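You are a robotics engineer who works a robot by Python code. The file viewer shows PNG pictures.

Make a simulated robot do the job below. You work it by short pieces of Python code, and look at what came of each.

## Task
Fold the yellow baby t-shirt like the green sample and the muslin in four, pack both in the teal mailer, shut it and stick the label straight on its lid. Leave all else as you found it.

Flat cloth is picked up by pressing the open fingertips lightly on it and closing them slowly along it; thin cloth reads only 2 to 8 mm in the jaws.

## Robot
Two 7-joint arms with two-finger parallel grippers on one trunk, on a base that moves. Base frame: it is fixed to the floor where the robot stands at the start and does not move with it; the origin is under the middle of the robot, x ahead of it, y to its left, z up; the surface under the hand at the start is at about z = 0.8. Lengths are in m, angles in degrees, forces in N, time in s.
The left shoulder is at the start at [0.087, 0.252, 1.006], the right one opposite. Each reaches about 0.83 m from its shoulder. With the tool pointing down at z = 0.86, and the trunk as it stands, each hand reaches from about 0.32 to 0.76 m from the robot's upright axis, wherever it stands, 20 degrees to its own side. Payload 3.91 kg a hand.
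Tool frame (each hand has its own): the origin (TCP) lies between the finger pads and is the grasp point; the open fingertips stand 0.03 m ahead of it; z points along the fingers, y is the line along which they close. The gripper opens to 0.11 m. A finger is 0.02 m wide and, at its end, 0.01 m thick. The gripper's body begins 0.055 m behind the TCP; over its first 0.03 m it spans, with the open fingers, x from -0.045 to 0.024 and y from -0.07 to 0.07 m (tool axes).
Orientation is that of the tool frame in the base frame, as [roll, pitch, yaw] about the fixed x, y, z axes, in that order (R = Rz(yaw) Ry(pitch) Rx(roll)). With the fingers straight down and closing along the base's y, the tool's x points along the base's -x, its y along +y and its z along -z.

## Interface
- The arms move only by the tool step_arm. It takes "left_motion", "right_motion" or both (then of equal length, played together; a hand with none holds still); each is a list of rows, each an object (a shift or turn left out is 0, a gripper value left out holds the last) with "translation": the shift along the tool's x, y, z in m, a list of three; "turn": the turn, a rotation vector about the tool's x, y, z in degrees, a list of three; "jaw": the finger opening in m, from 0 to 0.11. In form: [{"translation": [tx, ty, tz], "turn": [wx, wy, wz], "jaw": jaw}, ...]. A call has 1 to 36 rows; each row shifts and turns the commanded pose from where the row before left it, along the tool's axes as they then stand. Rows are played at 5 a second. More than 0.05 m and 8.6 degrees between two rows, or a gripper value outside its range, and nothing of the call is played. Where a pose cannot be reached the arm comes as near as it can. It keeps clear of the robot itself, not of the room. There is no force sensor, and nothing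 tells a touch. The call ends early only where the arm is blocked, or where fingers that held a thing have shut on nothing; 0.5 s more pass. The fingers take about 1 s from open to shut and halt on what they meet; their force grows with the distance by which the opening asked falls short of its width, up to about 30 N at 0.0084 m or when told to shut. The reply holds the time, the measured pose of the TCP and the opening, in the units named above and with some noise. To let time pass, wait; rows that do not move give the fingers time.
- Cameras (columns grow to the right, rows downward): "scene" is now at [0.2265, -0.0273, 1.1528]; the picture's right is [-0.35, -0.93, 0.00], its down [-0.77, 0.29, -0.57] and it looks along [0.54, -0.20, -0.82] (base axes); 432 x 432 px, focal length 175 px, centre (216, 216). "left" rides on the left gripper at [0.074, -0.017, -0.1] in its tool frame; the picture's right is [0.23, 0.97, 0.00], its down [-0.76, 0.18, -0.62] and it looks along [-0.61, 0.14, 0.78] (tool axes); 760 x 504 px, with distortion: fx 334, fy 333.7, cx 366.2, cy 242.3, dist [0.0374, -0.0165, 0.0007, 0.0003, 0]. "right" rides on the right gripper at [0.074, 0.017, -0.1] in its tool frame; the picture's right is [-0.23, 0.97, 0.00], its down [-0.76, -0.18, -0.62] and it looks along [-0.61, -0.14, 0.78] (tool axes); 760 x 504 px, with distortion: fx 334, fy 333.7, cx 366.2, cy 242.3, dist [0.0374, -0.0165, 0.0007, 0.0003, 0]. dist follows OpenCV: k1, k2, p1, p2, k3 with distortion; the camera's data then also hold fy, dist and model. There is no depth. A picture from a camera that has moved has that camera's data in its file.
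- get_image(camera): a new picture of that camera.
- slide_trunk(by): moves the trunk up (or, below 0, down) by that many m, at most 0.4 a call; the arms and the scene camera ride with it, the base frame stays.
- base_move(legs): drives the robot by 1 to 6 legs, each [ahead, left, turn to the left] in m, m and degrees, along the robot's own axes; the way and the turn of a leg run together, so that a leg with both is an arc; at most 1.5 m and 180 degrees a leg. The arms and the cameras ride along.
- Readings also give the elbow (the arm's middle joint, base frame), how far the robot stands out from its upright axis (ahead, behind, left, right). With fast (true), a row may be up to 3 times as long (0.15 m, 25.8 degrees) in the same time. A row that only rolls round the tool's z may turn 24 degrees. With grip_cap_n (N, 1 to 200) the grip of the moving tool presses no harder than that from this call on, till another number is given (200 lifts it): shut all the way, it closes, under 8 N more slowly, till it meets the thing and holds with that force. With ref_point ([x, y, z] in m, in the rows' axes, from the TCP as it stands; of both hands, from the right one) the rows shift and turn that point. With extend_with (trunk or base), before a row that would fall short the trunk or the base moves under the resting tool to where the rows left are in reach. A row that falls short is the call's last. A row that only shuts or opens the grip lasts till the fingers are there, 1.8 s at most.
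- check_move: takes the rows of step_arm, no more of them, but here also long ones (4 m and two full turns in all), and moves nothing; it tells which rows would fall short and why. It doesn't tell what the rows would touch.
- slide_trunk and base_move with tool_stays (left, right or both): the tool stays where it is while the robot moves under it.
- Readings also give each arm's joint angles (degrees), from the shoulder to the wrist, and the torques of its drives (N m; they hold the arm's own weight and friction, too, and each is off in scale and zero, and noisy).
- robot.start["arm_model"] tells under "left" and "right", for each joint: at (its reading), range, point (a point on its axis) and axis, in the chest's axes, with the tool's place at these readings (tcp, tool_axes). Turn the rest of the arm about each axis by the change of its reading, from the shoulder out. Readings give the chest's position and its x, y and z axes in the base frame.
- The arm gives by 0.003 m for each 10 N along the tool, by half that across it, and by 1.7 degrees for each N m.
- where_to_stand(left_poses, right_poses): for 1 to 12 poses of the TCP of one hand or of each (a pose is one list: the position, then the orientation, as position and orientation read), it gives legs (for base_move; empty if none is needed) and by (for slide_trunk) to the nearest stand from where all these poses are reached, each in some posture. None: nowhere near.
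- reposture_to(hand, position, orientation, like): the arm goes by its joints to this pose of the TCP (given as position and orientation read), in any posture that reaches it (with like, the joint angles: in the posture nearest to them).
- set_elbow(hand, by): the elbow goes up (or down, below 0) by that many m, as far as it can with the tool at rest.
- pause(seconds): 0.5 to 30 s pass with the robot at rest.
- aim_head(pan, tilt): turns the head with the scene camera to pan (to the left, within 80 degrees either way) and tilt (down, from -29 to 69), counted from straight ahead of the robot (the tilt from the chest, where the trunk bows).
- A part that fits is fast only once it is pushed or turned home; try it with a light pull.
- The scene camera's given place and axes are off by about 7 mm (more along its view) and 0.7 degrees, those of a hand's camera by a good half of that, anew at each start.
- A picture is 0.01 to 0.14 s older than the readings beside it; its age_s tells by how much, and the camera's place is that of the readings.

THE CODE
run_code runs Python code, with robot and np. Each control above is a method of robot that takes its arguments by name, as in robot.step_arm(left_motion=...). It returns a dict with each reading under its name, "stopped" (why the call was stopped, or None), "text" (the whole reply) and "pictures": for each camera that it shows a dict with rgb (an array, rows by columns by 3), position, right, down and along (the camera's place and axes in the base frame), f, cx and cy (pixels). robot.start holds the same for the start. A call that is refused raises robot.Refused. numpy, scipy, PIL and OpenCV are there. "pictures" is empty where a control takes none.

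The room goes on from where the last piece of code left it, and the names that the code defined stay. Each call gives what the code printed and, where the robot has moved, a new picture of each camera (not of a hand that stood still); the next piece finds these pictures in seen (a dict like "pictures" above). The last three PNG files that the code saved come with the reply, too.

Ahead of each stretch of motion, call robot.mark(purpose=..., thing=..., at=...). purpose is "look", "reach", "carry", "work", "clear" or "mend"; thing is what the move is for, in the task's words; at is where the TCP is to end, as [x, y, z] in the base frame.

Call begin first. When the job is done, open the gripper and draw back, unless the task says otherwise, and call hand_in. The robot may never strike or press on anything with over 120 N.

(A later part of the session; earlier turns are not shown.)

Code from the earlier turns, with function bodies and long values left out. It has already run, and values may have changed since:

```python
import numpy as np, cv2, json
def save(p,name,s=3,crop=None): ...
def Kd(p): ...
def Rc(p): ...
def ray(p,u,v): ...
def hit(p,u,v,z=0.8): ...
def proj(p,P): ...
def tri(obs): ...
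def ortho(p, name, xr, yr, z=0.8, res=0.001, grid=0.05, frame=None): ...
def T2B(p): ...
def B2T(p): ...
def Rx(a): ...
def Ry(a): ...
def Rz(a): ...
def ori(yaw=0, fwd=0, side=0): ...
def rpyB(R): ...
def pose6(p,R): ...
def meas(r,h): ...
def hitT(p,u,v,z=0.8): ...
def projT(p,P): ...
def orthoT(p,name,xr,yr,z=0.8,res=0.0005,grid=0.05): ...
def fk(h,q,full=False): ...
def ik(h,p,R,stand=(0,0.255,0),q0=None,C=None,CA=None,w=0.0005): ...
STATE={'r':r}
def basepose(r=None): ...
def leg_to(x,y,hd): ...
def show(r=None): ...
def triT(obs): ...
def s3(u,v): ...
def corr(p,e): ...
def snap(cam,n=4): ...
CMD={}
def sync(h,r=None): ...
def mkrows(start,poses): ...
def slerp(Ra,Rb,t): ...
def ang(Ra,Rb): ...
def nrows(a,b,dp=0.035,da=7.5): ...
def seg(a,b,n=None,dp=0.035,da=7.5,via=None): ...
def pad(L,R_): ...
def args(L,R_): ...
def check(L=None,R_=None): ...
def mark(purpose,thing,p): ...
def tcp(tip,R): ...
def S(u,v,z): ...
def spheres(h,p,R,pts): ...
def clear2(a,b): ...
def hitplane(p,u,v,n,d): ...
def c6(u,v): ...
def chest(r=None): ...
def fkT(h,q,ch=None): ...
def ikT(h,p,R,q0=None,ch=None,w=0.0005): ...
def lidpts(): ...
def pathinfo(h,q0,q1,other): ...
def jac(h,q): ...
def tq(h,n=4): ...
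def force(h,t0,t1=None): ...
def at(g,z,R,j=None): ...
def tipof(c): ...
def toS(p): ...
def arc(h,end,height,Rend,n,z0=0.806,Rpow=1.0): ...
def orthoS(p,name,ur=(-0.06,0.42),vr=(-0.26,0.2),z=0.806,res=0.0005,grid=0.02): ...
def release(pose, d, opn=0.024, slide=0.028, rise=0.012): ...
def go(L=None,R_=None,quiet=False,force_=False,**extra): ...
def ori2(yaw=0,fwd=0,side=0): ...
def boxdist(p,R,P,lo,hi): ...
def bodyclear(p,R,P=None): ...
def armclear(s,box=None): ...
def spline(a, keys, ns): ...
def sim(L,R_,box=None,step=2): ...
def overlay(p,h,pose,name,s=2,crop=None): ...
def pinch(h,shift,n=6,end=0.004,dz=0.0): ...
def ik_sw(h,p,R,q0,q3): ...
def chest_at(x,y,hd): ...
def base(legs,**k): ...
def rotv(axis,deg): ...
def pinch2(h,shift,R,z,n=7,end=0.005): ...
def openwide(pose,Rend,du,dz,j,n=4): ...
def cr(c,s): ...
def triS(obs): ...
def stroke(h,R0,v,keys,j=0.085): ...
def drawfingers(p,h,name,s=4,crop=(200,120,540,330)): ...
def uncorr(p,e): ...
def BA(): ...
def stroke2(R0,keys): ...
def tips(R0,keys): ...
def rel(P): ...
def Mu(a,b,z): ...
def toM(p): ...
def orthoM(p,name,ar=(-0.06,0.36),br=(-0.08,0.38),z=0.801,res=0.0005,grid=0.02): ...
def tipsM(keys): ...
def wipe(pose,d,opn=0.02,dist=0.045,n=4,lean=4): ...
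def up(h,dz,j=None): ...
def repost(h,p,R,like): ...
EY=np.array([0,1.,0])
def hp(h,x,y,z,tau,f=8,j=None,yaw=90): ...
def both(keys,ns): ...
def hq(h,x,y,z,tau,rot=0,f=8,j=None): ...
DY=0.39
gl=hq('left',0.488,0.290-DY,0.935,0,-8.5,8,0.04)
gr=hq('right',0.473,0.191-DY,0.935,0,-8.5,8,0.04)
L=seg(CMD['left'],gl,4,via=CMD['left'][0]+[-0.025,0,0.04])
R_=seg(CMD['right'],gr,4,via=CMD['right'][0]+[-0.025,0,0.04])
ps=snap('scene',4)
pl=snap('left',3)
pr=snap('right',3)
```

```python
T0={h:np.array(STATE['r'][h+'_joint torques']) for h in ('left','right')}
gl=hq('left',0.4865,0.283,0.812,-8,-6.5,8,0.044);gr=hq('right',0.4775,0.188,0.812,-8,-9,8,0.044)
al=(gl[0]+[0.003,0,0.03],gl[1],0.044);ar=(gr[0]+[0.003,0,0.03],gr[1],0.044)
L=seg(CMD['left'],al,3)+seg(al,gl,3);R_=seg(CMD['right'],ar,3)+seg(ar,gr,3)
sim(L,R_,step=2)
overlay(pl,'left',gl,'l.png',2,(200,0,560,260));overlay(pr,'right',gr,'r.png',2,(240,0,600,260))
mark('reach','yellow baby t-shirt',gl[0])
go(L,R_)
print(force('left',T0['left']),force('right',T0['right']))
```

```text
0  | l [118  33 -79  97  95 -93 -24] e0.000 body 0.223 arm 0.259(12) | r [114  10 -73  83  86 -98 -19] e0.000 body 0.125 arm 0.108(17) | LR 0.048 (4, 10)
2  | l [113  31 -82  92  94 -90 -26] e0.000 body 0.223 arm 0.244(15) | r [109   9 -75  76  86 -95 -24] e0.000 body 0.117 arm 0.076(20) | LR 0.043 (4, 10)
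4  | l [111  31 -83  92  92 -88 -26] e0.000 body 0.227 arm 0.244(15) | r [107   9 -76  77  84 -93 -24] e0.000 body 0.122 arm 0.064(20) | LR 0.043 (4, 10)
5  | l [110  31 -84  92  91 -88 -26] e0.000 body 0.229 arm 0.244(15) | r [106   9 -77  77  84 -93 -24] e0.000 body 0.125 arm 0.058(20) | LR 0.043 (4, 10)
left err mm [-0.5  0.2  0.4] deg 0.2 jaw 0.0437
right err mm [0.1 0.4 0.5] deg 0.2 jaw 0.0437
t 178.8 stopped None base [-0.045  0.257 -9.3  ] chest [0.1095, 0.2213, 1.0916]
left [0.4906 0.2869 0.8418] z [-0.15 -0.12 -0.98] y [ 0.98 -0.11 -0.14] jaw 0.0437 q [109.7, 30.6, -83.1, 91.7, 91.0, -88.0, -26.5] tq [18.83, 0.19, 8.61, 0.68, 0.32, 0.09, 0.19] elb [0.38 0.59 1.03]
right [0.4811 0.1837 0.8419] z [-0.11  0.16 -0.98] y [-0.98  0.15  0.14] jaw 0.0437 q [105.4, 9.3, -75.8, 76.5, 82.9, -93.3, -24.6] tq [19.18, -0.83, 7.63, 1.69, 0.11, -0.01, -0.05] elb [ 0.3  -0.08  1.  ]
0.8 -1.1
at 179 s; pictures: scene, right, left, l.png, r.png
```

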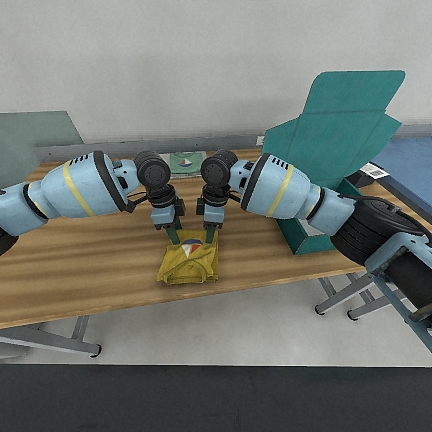

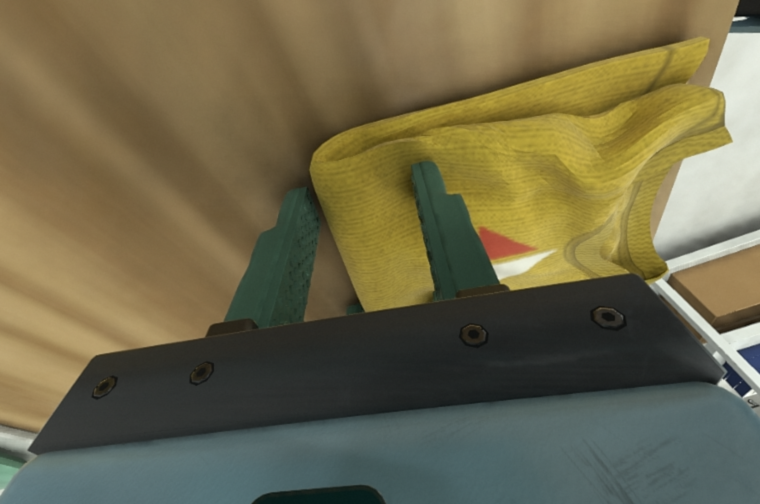

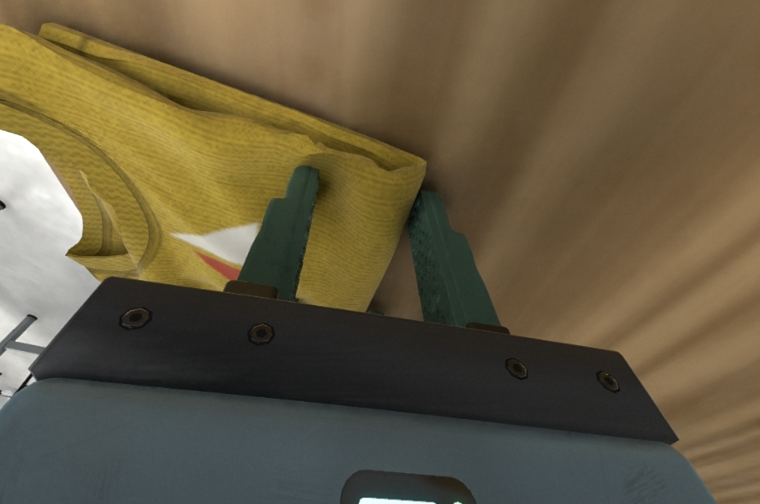

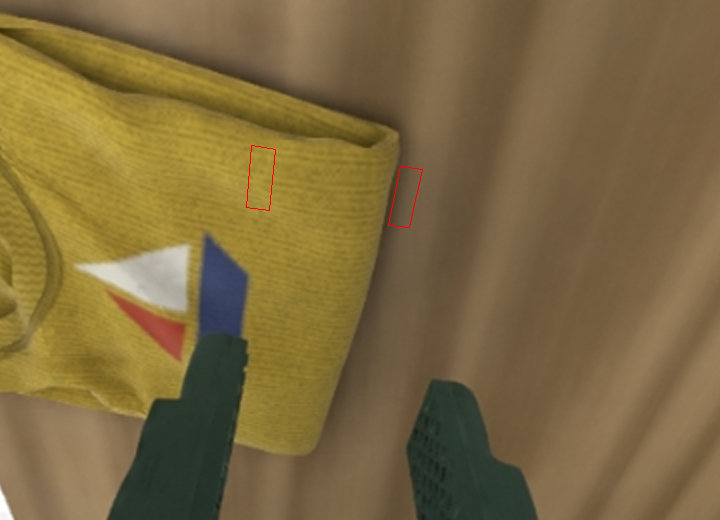

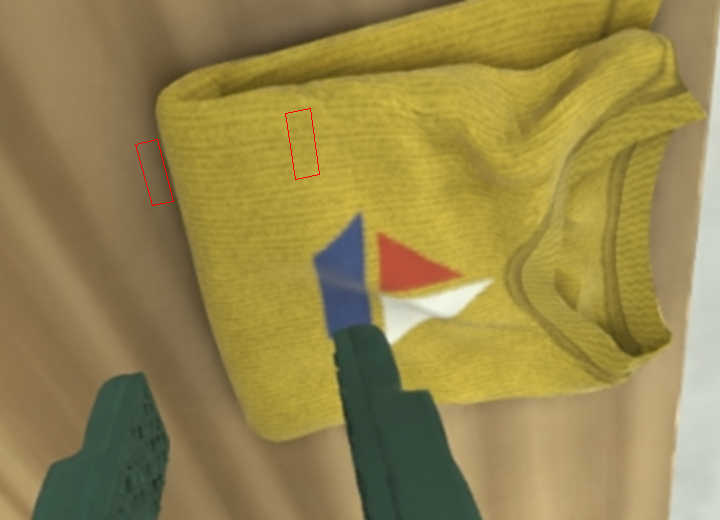

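```python
def pinch2(h,dz,n=7,end=0.006):
    p,R,j=CMD[h];d=R[:,1]*np.sign(R[0,1]);d=np.array([d[0],d[1],0]);d/=np.linalg.norm(d)
    out=[(p+[0,0,dz],R,j),(p+[0,0,dz],R,j)]
    for i in range(1,n+1):
        jj=j+(end-j)*i/n;out.append((p+d*(j-jj)/2*0.92+[0,0,dz],R,jj))
    out.append((out[-1][0],R,0.0));return out
L=pinch2('left',-0.0045);R_=pinch2('right',-0.0045)
mark('reach','yellow baby t-shirt',L[-1][0])
go(L,R_)
print(force('left',T0['left']),force('right',T0['right']))
pl=snap('left',3); pr=snap('right',3);ps=snap('scene',4)
save(ps,'s.png',8,(140,205,240,300))
```

```text
left err mm [-1.5  0.3  4.4] deg 0.2 jaw 0.0082
right err mm [-0.9  0.5  3.1] deg 0.5 jaw 0.0077
t 181.4 stopped None base [-0.045  0.257 -9.3  ] chest [0.1088, 0.2217, 1.091]
left [0.5069 0.285  0.8413] z [-0.16 -0.12 -0.98] y [ 0.98 -0.11 -0.14] jaw 0.0082 q [109.8, 29.0, -82.6, 87.0, 91.3, -88.4, -29.7] tq [16.28, 1.24, 6.12, -0.56, -0.57, 0.11, 0.17] elb [0.39 0.58 1.03]
right [0.4973 0.181  0.84  ] z [-0.11  0.17 -0.98] y [-0.98  0.15  0.14] jaw 0.0077 q [106.7, 7.8, -76.9, 71.2, 84.0, -92.1, -28.3] tq [17.16, 0.82, 5.71, 0.98, -0.48, -0.06, -0.02] elb [ 0.31 -0.07  1.  ]
7.2 4.1
at 182 s; pictures: scene, right, left, s.png
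```

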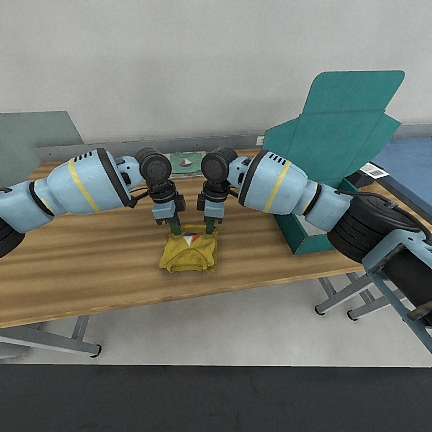

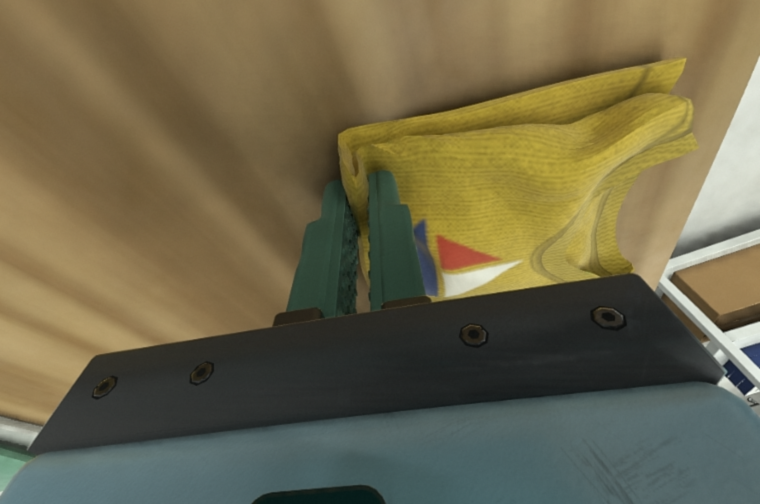

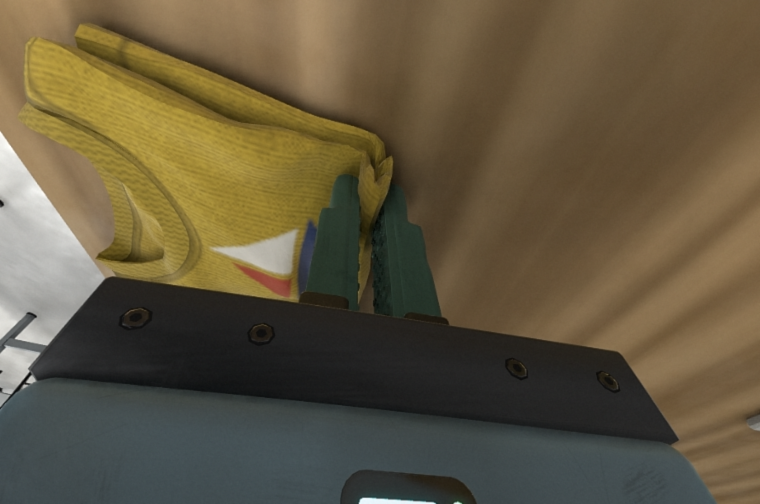

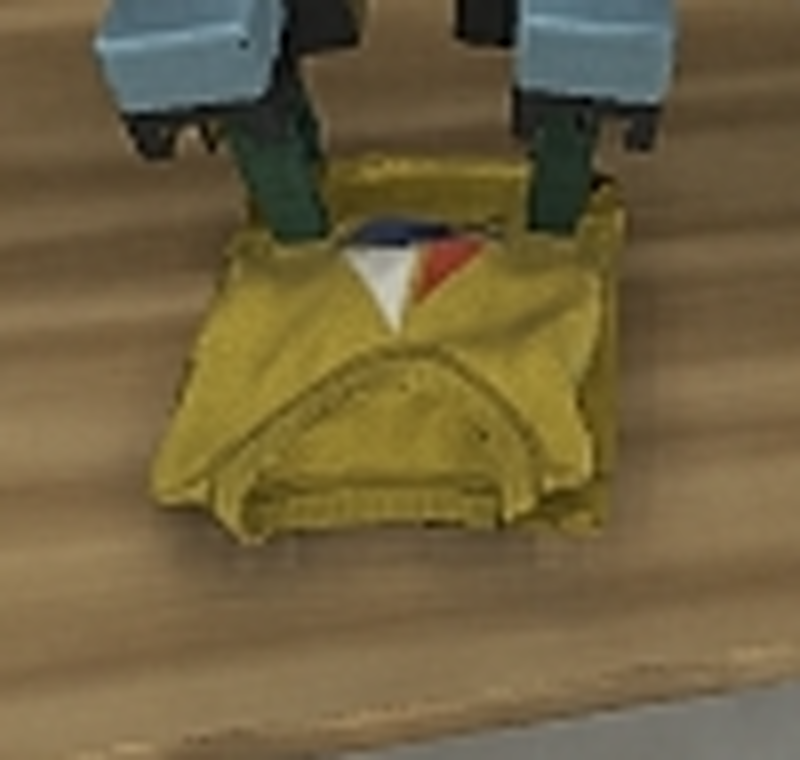

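```python
DY=0.395;YL2=-0.1195;YR2=-0.2145
tl=tipof(CMD['left']);tr=tipof(CMD['right']);print(tl,tr)
def ks(t,x,z,tau):
    rot_l=-6.5*(1-t);rot_r=-9*(1-t)
    dx=(tl[0]-tr[0])*(1-t)+(-0.005)*t
    return hq('left',x+dx/2,tl[1]*(1-t)+(YL2+DY)*t,z,tau,rot_l),hq('right',x-dx/2,tr[1]*(1-t)+(YR2+DY)*t,z,tau,rot_r)
K=[ks(0.1,0.494,0.845,-8),ks(0.4,0.462,0.905,-6),ks(0.75,0.405,0.965,0),ks(1,0.338,1.005,5)]
L=spline(CMD['left'],[k[0] for k in K],[3,3,3,4]);R_=spline(CMD['right'],[k[1] for k in K],[3,3,3,4])
sim(L,R_,step=3)
mark('carry','yellow baby t-shirt',L[-1][0])
go(L,R_)
pl=snap('left',3); pr=snap('right',3);ps=snap('scene',4)
save(ps,'s.png',5,(120,180,270,330))
```

```text
[0.50386764 0.28102121 0.8075    ] [0.49476479 0.18526553 0.8075    ]
0  | l [110  29 -82  87  92 -89 -29] e0.000 body 0.225 arm 0.239(15) | r [108   8 -77  71  84 -93 -28] e0.000 body 0.116 arm 0.065(20) | LR 0.044 (4, 10)
3  | l [114  30 -80  92  94 -92 -24] e0.000 body 0.220 arm 0.243(15) | r [111   9 -75  76  87 -97 -26] e0.000 body 0.114 arm 0.089(17) | LR 0.044 (4, 10)
6  | l [120  33 -77 105  97 -95 -11] e0.000 body 0.229 arm 0.268(12) | r [ 115   13  -71   89   90 -101  -18] e0.000 body 0.136 arm 0.124(21) | LR 0.044 (4, 10)
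9  | l [126  34 -74 118 101 -97   4] e0.000 body 0.260 arm 0.315(12) | r [ 119   16  -68  105   94 -104   -9] e0.000 body 0.182 arm 0.149(21) | LR 0.044 (4, 10)
12  | l [131  32 -72 127 104 -97  16] e0.000 body 0.296 arm 0.359(12) | r [ 122   18  -65  115   97 -105   -1] e0.000 body 0.228 arm 0.166(21) | LR 0.044 (10, 4)
left err mm [-0.   0.8 -0.8] deg 0.2 jaw 0.0077
right err mm [-0.1  0.3 -0.7] deg 0.1 jaw 0.0072
t 185.4 stopped None base [-0.045  0.257 -9.3  ] chest [0.1099, 0.2211, 1.0909]
left [0.3329 0.2805 1.0338] z [ 0.09 -0.14 -0.99] y [ 1.   -0.    0.09] jaw 0.0077 q [130.9, 32.2, -71.7, 127.2, 104.0, -97.0, 16.2] tq [14.9, -0.08, 7.7, -3.22, -0.06, 0.26, 0.15] elb [0.38 0.6  1.14]
right [0.3378 0.1766 1.0339] z [ 0.09  0.14 -0.99] y [-1.   -0.   -0.09] jaw 0.0072 q [127.5, 20.1, -70.7, 115.6, 100.2, -98.3, -1.8] tq [15.07, 0.68, 7.49, -1.52, -0.18, 0.13, -0.05] elb [ 0.29 -0.14  1.13]
at 186 s; pictures: scene, right, left, s.png
```

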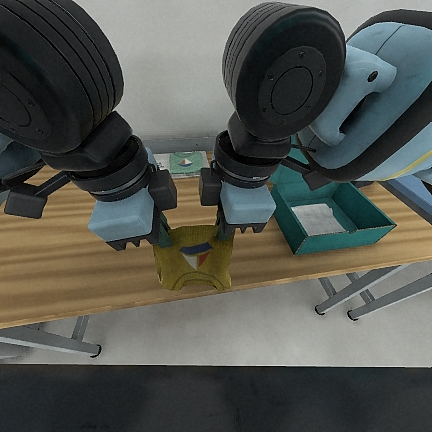

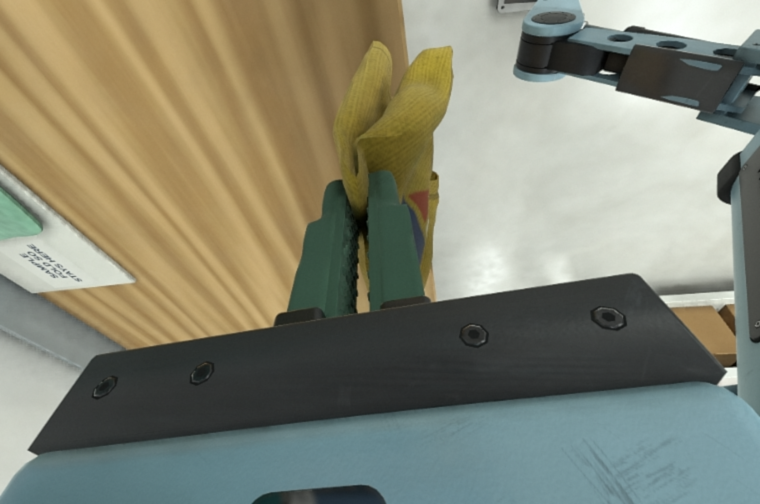

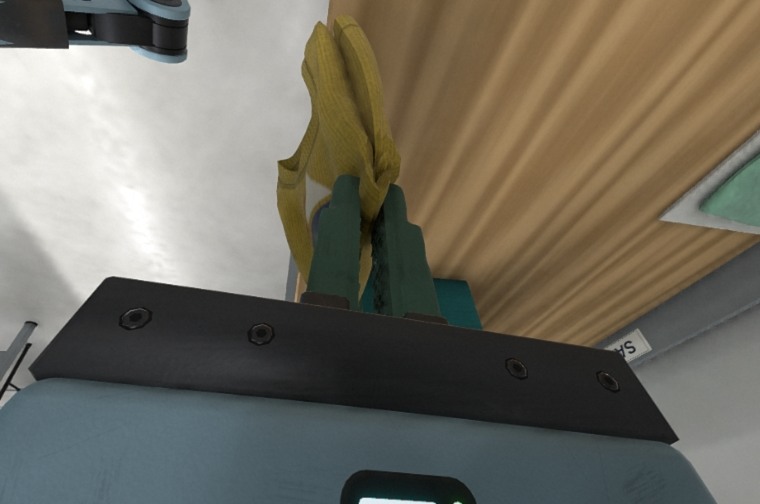

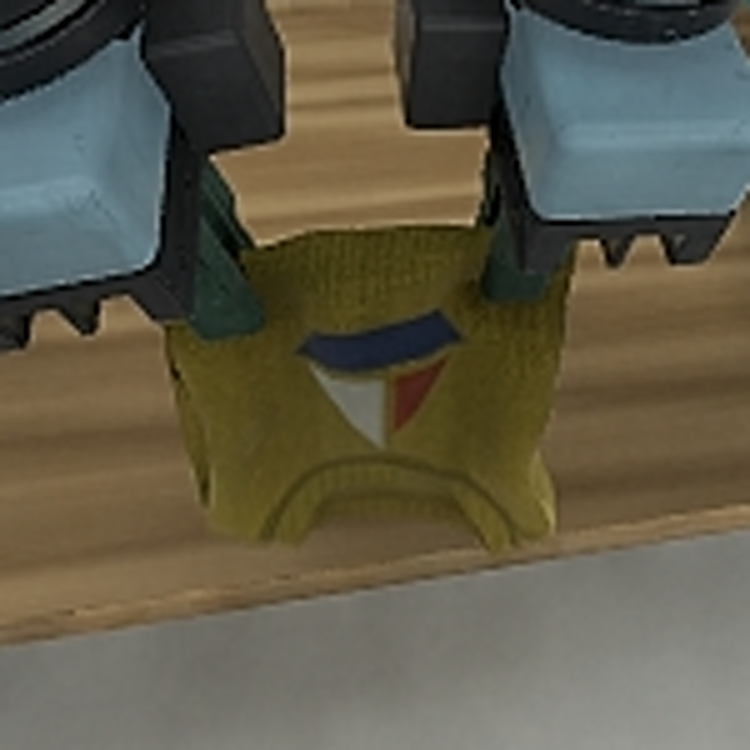

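```python
mark('carry','yellow baby t-shirt',[0.335,-0.137,1.034])
base([leg_to(-0.048,-0.170,0)])
pl=snap('left',3); pr=snap('right',3);ps=snap('scene',4)
save(ps,'s.png',2)
print(tipof(CMD['left']),tipof(CMD['right']))
```

```text
t 190.8 stopped None base [-0.046 -0.166  0.1  ] chest [-0.0544, -0.154, 1.0909]
left [ 0.3218 -0.0775  1.0344] z [ 0.11 -0.12 -0.99] y [0.98 0.16 0.09] jaw 0.0077 q [131.0, 32.2, -71.6, 127.1, 104.2, -97.0, 16.1] tq [15.12, -0.27, 7.74, -3.04, -0.05, 0.18, 0.22] elb [0.32 0.24 1.14]
right [ 0.3442 -0.179   1.0334] z [ 0.06  0.15 -0.99] y [-0.98 -0.16 -0.09] jaw 0.007 q [127.5, 20.0, -70.7, 115.6, 100.3, -98.3, -1.9] tq [15.37, 0.35, 7.64, -1.52, -0.12, 0.08, -0.1] elb [ 0.35 -0.5   1.13]
[ 0.32499206 -0.081245    1.00480501] [ 0.3461079  -0.17437478  1.00381687]
at 191 s; pictures: scene, right, left, s.png
```

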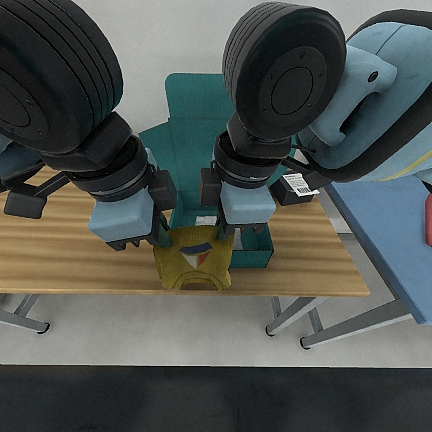

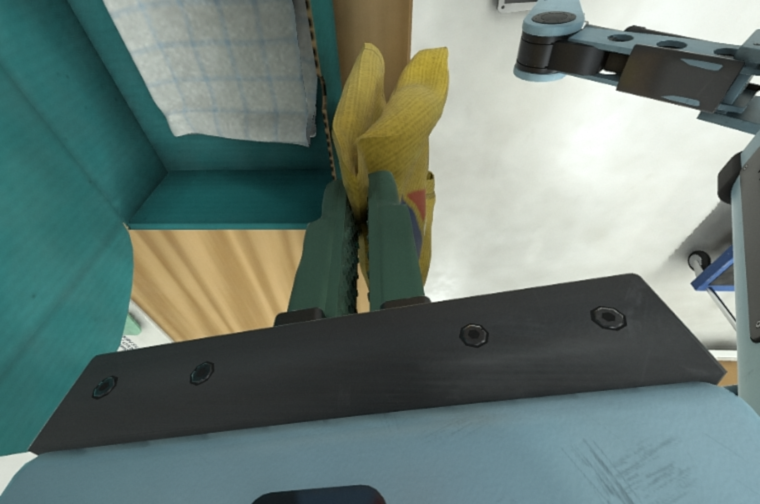

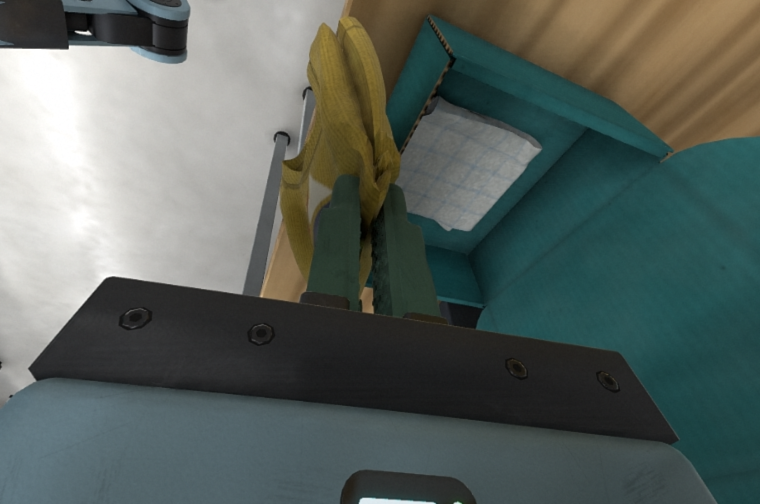

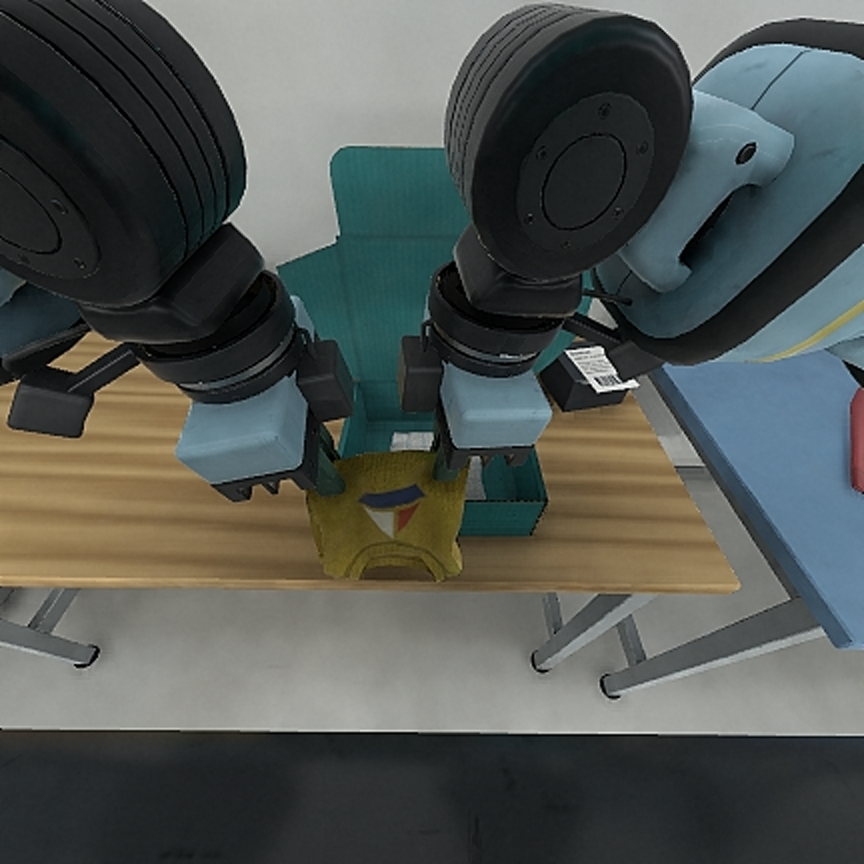

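```python
orthoT(pl,'l.png',(0.34,0.64),(-0.33,-0.01),z=0.89,res=0.0004,grid=0.02)
orthoT(pr,'r.png',(0.34,0.64),(-0.33,-0.01),z=0.89,res=0.0004,grid=0.02)
print(triT([(pl,322,22),(ps,163,286)]),triT([(pr,445,47),(ps,231,286)]),triT([(pr,433,172),(ps,177.5,290)]))
print('FR top',hitT(ps,273.5,250.5,0.89),'FR bot',hitT(ps,266,268,0.8),'FL top',hitT(pl,432,15,0.89),hitT(pl,453,60,0.89))
```

```text
(array([ 0.2957, -0.0584,  0.8818]), array([0.0026, 0.0026])) (array([ 0.3004, -0.1953,  0.8853]), array([0.003, 0.003])) (array([ 0.298 , -0.0856,  0.8625]), array([0.0009, 0.0009]))
FR top [ 0.37924789 -0.29981908  0.89      ] FR bot [ 0.37970799 -0.30253829  0.8       ] FL top [ 0.35166725 -0.02868062  0.89      ] [ 0.3767797  -0.04508664  0.89      ]
at 191 s; pictures: l.png, r.png
```

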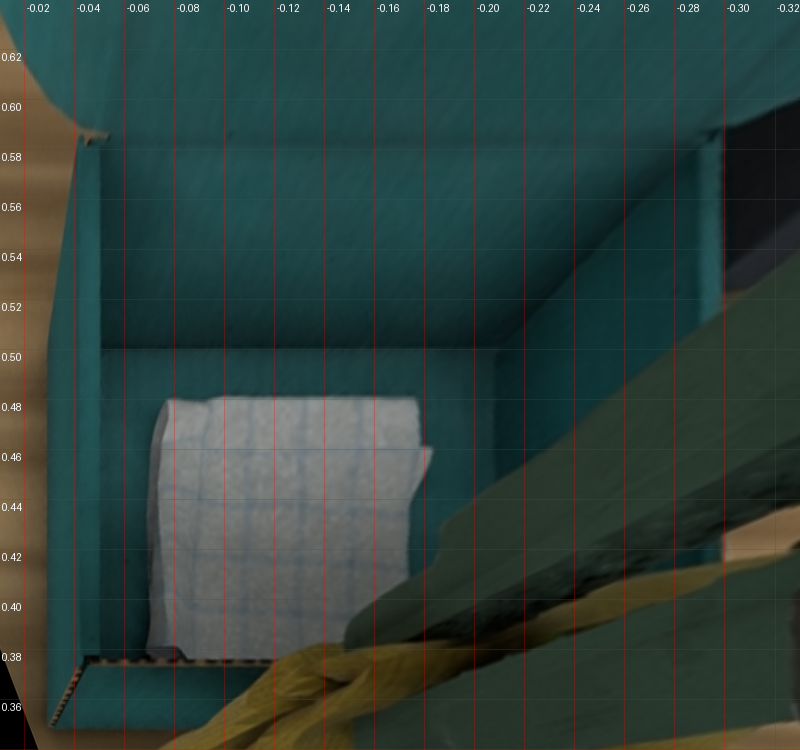

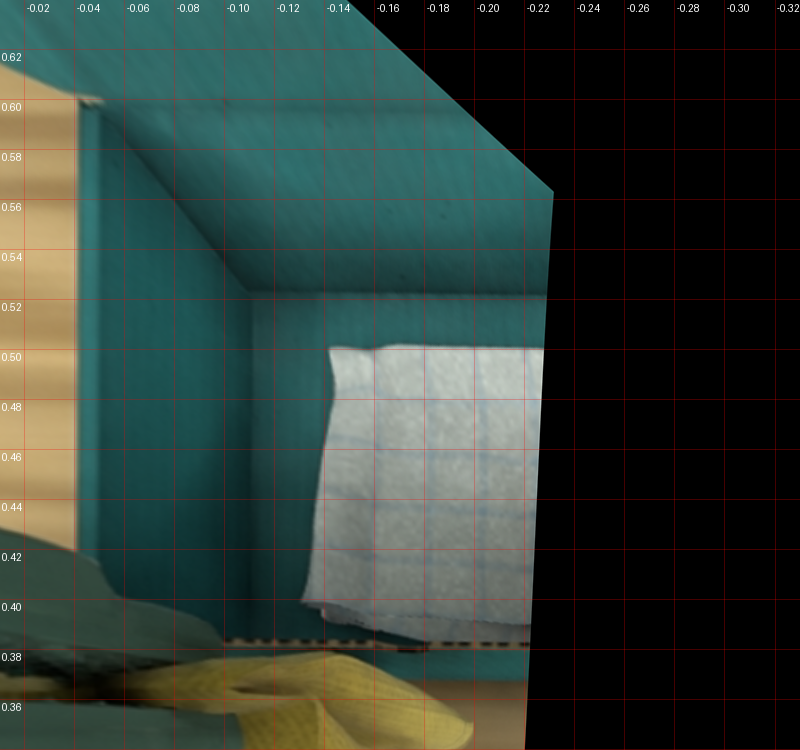

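```python
def ks2(x,z,tau,j=None): return hq('left',x-0.003,YL2,z,tau,0,8,j),hq('right',x+0.003,YR2,z,tau,0,8,j)
K=[ks2(0.338,0.966,5),ks2(0.380,0.954,4),ks2(0.426,0.933,4),ks2(0.470,0.897,5),ks2(0.504,0.864,8),ks2(0.523,0.846,11)]
ns=[4,3,3,4,4,3]
L=spline(CMD['left'],[k[0] for k in K],ns);R_=spline(CMD['right'],[k[1] for k in K],ns)
sim(L,R_,step=3)
mark('carry','yellow baby t-shirt',L[-1][0])
go(L,R_)
pl=snap('left',3); pr=snap('right',3);ps=snap('scene',4)
save(ps,'s.png',6,(145,160,290,290))
```

```text
0  | l [130  30 -73 127 102 -96  15] e0.000 body 0.191 arm 0.226(13) | r [126  22 -71 119  99 -98   1] e0.000 body 0.187 arm 0.191(17) | LR 0.045 (10, 4)
3  | l [127  26 -76 124  98 -94   8] e0.000 body 0.163 arm 0.189(13) | r [124  28 -73 124  96 -96   7] e0.000 body 0.162 arm 0.187(13) | LR 0.045 (10, 4)
6  | l [125  26 -77 116  95 -93   0] e0.000 body 0.147 arm 0.167(13) | r [122  28 -75 116  94 -96  -1] e0.000 body 0.147 arm 0.166(13) | LR 0.045 (10, 4)
9  | l [123  26 -80 108  92 -92  -8] e0.000 body 0.107 arm 0.136(15) | r [120  27 -77 108  90 -94  -9] e0.000 body 0.101 arm 0.130(15) | LR 0.045 (10, 4)
12  | l [120  25 -82 102  88 -89 -13] e0.000 body 0.074 arm 0.105(15) | r [118  26 -79 102  87 -91 -15] e0.000 body 0.068 arm 0.099(15) | LR 0.045 (10, 4)
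15  | l [118  24 -84  97  84 -86 -17] e0.000 body 0.048 arm 0.083(15) | r [116  25 -81  97  83 -88 -19] e0.000 body 0.042 arm 0.078(15) | LR 0.045 (10, 4)
18  | l [117  23 -86  94  80 -83 -19] e0.000 body 0.030 arm 0.068(13) | r [115  24 -83  94  79 -84 -21] e0.000 body 0.024 arm 0.064(15) | LR 0.045 (10, 4)
20  | l [116  22 -86  93  78 -80 -20] e0.000 body 0.021 arm 0.055(13) | r [114  24 -84  93  76 -82 -22] e0.000 body 0.015 arm 0.053(13) | LR 0.045 (10, 4)
left err mm [ 0.1  0.4 -0.6] deg 0.3 jaw 0.0077
right err mm [-0.2 -0.4 -0.7] deg 0.2 jaw 0.007
t 196.1 stopped None base [-0.046 -0.166  0.1  ] chest [-0.0544, -0.1539, 1.0909]
left [ 0.5144 -0.1149  0.8746] z [ 0.19 -0.14 -0.97] y [ 0.98 -0.    0.19] jaw 0.0077 q [115.0, 22.6, -85.5, 93.1, 76.8, -80.9, -20.4] tq [20.36, -0.49, 9.45, 0.26, -0.12, 0.17, 0.21] elb [0.34 0.19 1.05]
right [ 0.5201 -0.2191  0.8745] z [ 0.19  0.14 -0.97] y [-0.98  0.   -0.19] jaw 0.007 q [113.3, 23.6, -83.1, 92.6, 75.9, -82.5, -22.0] tq [19.24, 0.57, 8.83, 0.82, -0.23, 0.01, 0.01] elb [ 0.34 -0.52  1.04]
at 196 s; pictures: scene, right, left, s.png
```

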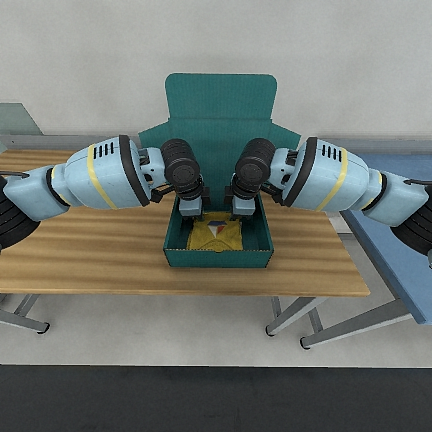

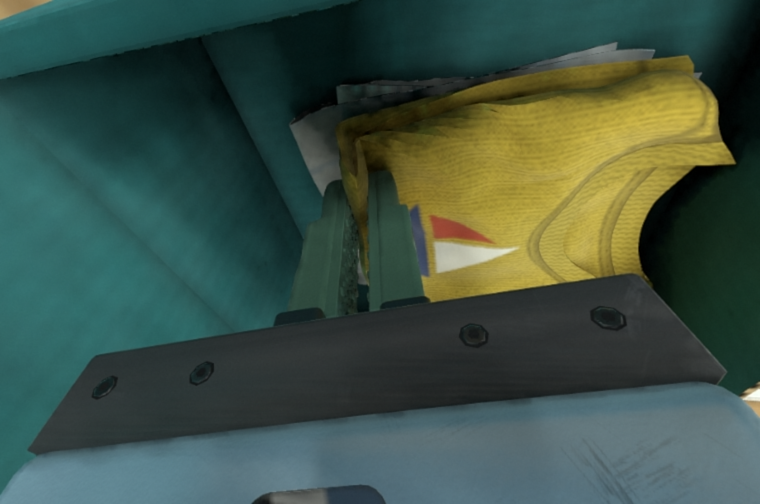

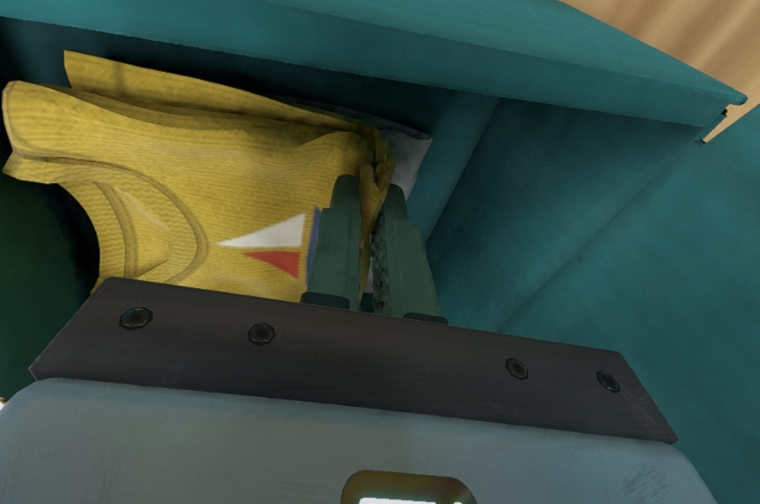

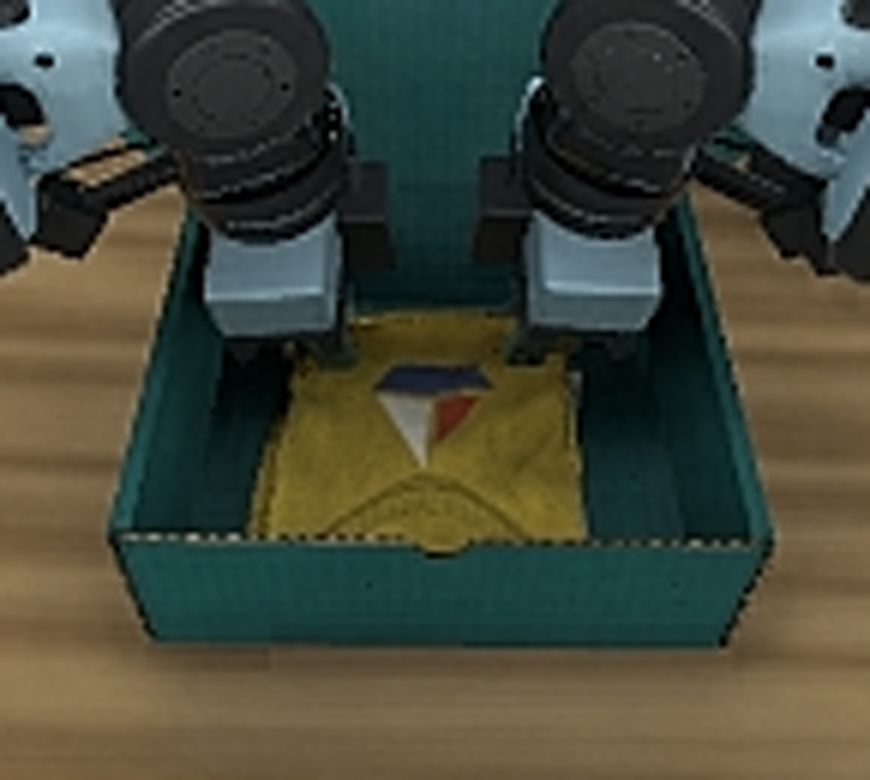

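```python
K=[ks2(0.527,0.840,13),ks2(0.530,0.837,15),ks2(0.534,0.838,17,0.016),ks2(0.538,0.839,19,0.024),ks2(0.545,0.841,22),ks2(0.551,0.845,26),ks2(0.552,0.857,27),ks2(0.546,0.882,26)]
L=[k[0] for k in K];R_=[k[1] for k in K]
sim(L,R_,step=1)
mark('clear','yellow baby t-shirt',L[-1][0])
go(L,R_)
pl=snap('left',3); pr=snap('right',3);ps=snap('scene',4)
save(ps,'s.png',6,(145,160,290,290))
```

```text
0  | l [115  23 -86  94  75 -80 -20] e0.000 body 0.020 arm 0.048(13) | r [113  24 -84  93  73 -81 -21] e0.000 body 0.015 arm 0.046(13) | LR 0.045 (10, 4)
1  | l [114  23 -87  95  72 -79 -19] e0.000 body 0.021 arm 0.044(13) | r [113  24 -84  94  71 -80 -21] e0.000 body 0.015 arm 0.042(13) | LR 0.045 (10, 4)
2  | l [114  23 -87  95  70 -78 -18] e0.000 body 0.020 arm 0.043(13) | r [113  24 -85  95  69 -79 -20] e0.000 body 0.014 arm 0.041(13) | LR 0.045 (10, 4)
3  | l [115  23 -87  96  68 -77 -17] e0.000 body 0.019 arm 0.042(13) | r [113  25 -85  96  67 -78 -19] e0.000 body 0.013 arm 0.040(13) | LR 0.045 (10, 4)
4  | l [115  24 -88  97  65 -76 -16] e0.000 body 0.018 arm 0.041(13) | r [113  25 -86  97  64 -77 -18] e0.000 body 0.012 arm 0.039(13) | LR 0.045 (10, 4)
5  | l [115  24 -89  99  61 -75 -14] e0.000 body 0.019 arm 0.040(13) | r [113  25 -86  99  60 -76 -16] e0.000 body 0.013 arm 0.038(13) | LR 0.045 (10, 4)
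6  | l [116  24 -88 100  61 -76 -14] e0.000 body 0.019 arm 0.050(13) | r [114  26 -86  99  60 -77 -16] e0.000 body 0.014 arm 0.048(13) | LR 0.045 (10, 4)
7  | l [118  25 -87 100  64 -78 -14] e0.000 body 0.024 arm 0.075(13) | r [116  26 -84 100  63 -80 -16] e0.000 body 0.018 arm 0.074(13) | LR 0.045 (10, 4)
left err mm [ 0.4 -0.2  0.1] deg 0.1 jaw 0.024
right err mm [-0.3 -0.6  0.2] deg 0.2 jaw 0.024
t 198.2 stopped None base [-0.046 -0.166  0.1  ] chest [-0.0545, -0.1539, 1.0913]
left [ 0.5303 -0.1155  0.9088] z [ 0.43 -0.14 -0.89] y [ 0.9  -0.    0.44] jaw 0.024 q [118.2, 24.6, -86.9, 100.4, 64.6, -78.0, -14.4] tq [19.23, -1.07, 9.35, -0.48, -0.25, 0.3, 0.11] elb [0.34 0.2  1.07]
right [ 0.5357 -0.2193  0.9089] z [ 0.44  0.14 -0.89] y [-0.9  -0.   -0.44] jaw 0.024 q [115.4, 25.9, -83.4, 100.5, 62.9, -79.8, -16.7] tq [18.47, -0.09, 8.85, 0.29, -0.34, 0.15, -0.06] elb [ 0.34 -0.53  1.05]
at 198 s; pictures: scene, right, left, s.png
```

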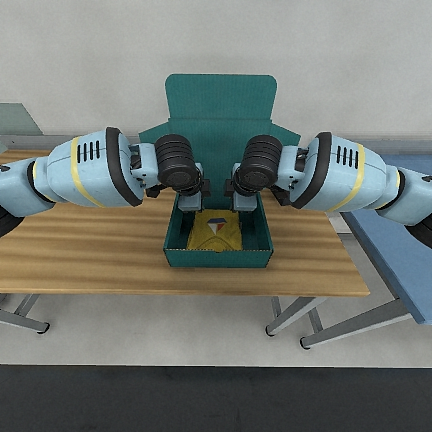

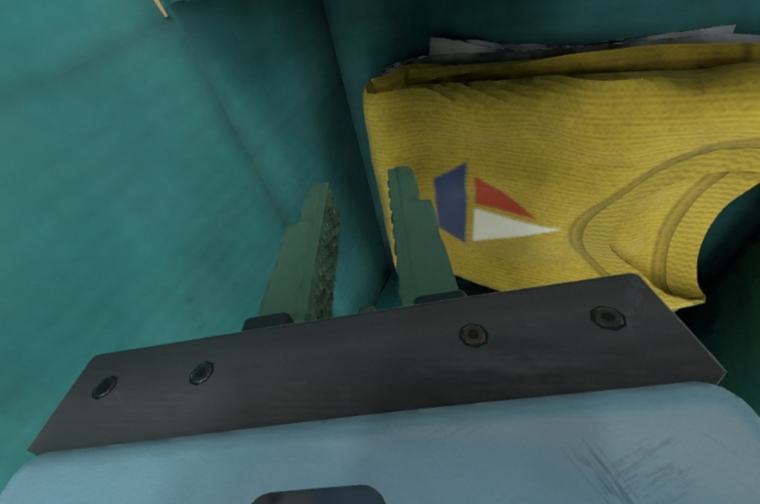

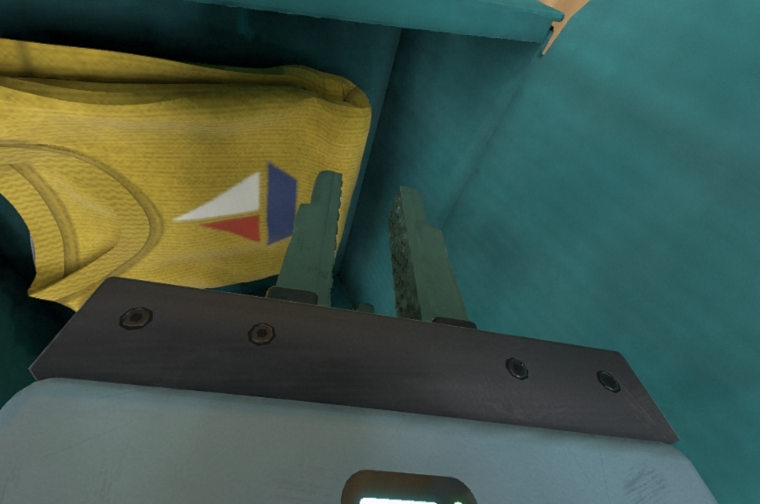

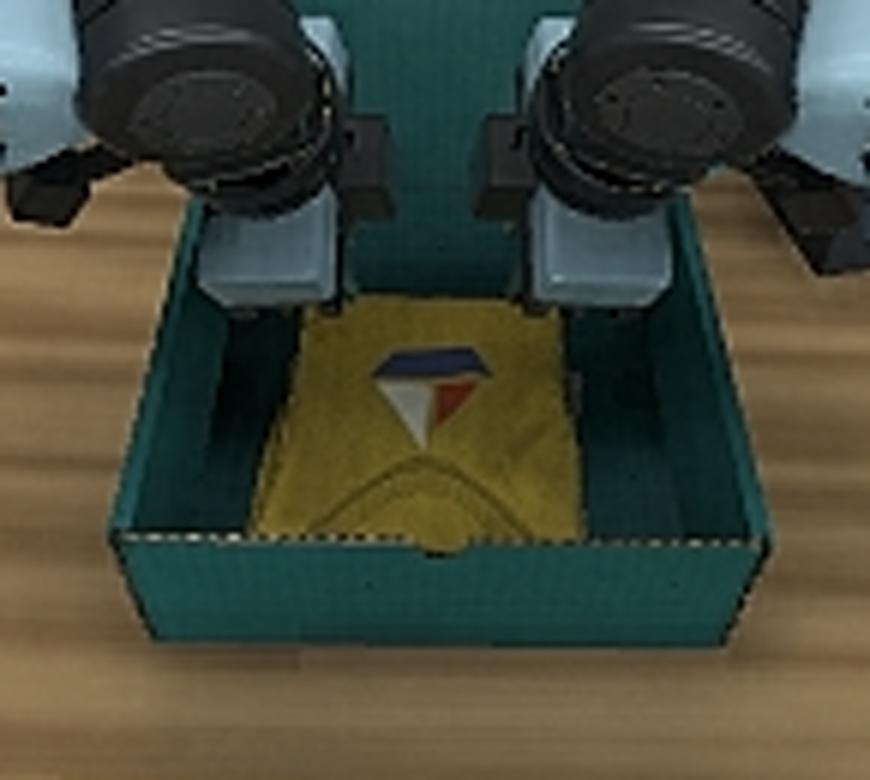

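```python
orthoT(pl,'l.png',(0.36,0.62),(-0.31,-0.03),z=0.832,res=0.0004,grid=0.02)
orthoT(pr,'r.png',(0.36,0.62),(-0.31,-0.03),z=0.832,res=0.0004,grid=0.02)
save(ps,'s.png',5,(125,60,315,200))
for n,uv in (('tuck TL',(167,77)),('tuck TR',(277,78)),('lid TL',(170,119)),('lid TR',(271,120)),('L flap top',(138.5,133)),('R flap top',(300.5,136))):
    print(n,hitplane(ps,*uv,[1,0,0],0.592).round(4))
print(robot.start['arm_model']['left'].keys() if isinstance(robot.start['arm_model']['left'],dict) else robot.start['arm_model']['left'])
print(robot.start['arm_model']['left'])
```

```text
tuck TL [ 0.592  -0.0669  1.1719]
tuck TR [ 0.592  -0.2806  1.173 ]
lid TL [ 0.592  -0.059   1.0964]
lid TR [ 0.592  -0.2873  1.0974]
L flap top [0.592  0.0222 1.0644]
R flap top [ 0.592  -0.3669  1.0628]
dict_keys(['at', 'range', 'point', 'axis', 'slides', 'tcp', 'tool_axes'])
{'at': [154.95, 25.44, -84.39, 103.48, -58.95, 100.38, -97.12], 'range': [[-66.0, 170.0], [-23.0, 147.0], [-147.0, 147.0], [2.0, 144.0], [-164.0, 164.0], [-115.0, 115.0], [-172.0, 172.0]], 'point': [[0.02, 0.182, 0.0], [0.02, 0.252, 0.0], [0.0582, 0.2949, 0.0817], [0.15, 0.368, 0.2851], [0.1619, 0.2785, 0.3342], [0.162, 0.075, 0.3815], [0.1937, 0.0747, 0.3365]], 'axis': [[0.0, -1.0, 0.0], [-0.9059, 0.0, 0.4234], [-0.3824, -0.4295, -0.8181], [0.9194, -0.0884, -0.3833], [-0.0007, 0.9741, -0.2262], [0.8112, 0.1328, 0.5695], [-0.5751, 0.0046, 0.8181]], 'slides': [False, False, False, False, False, False, False], 'tcp': [0.2713, 0.0741, 0.226], 'tool_axes': [[-0.8181, -0.009, -0.575], [-0.0047, 0.9999, -0.0089], [0.5751, -0.0046, -0.8181]]}
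at 198 s; pictures: l.png, r.png, s.png
```

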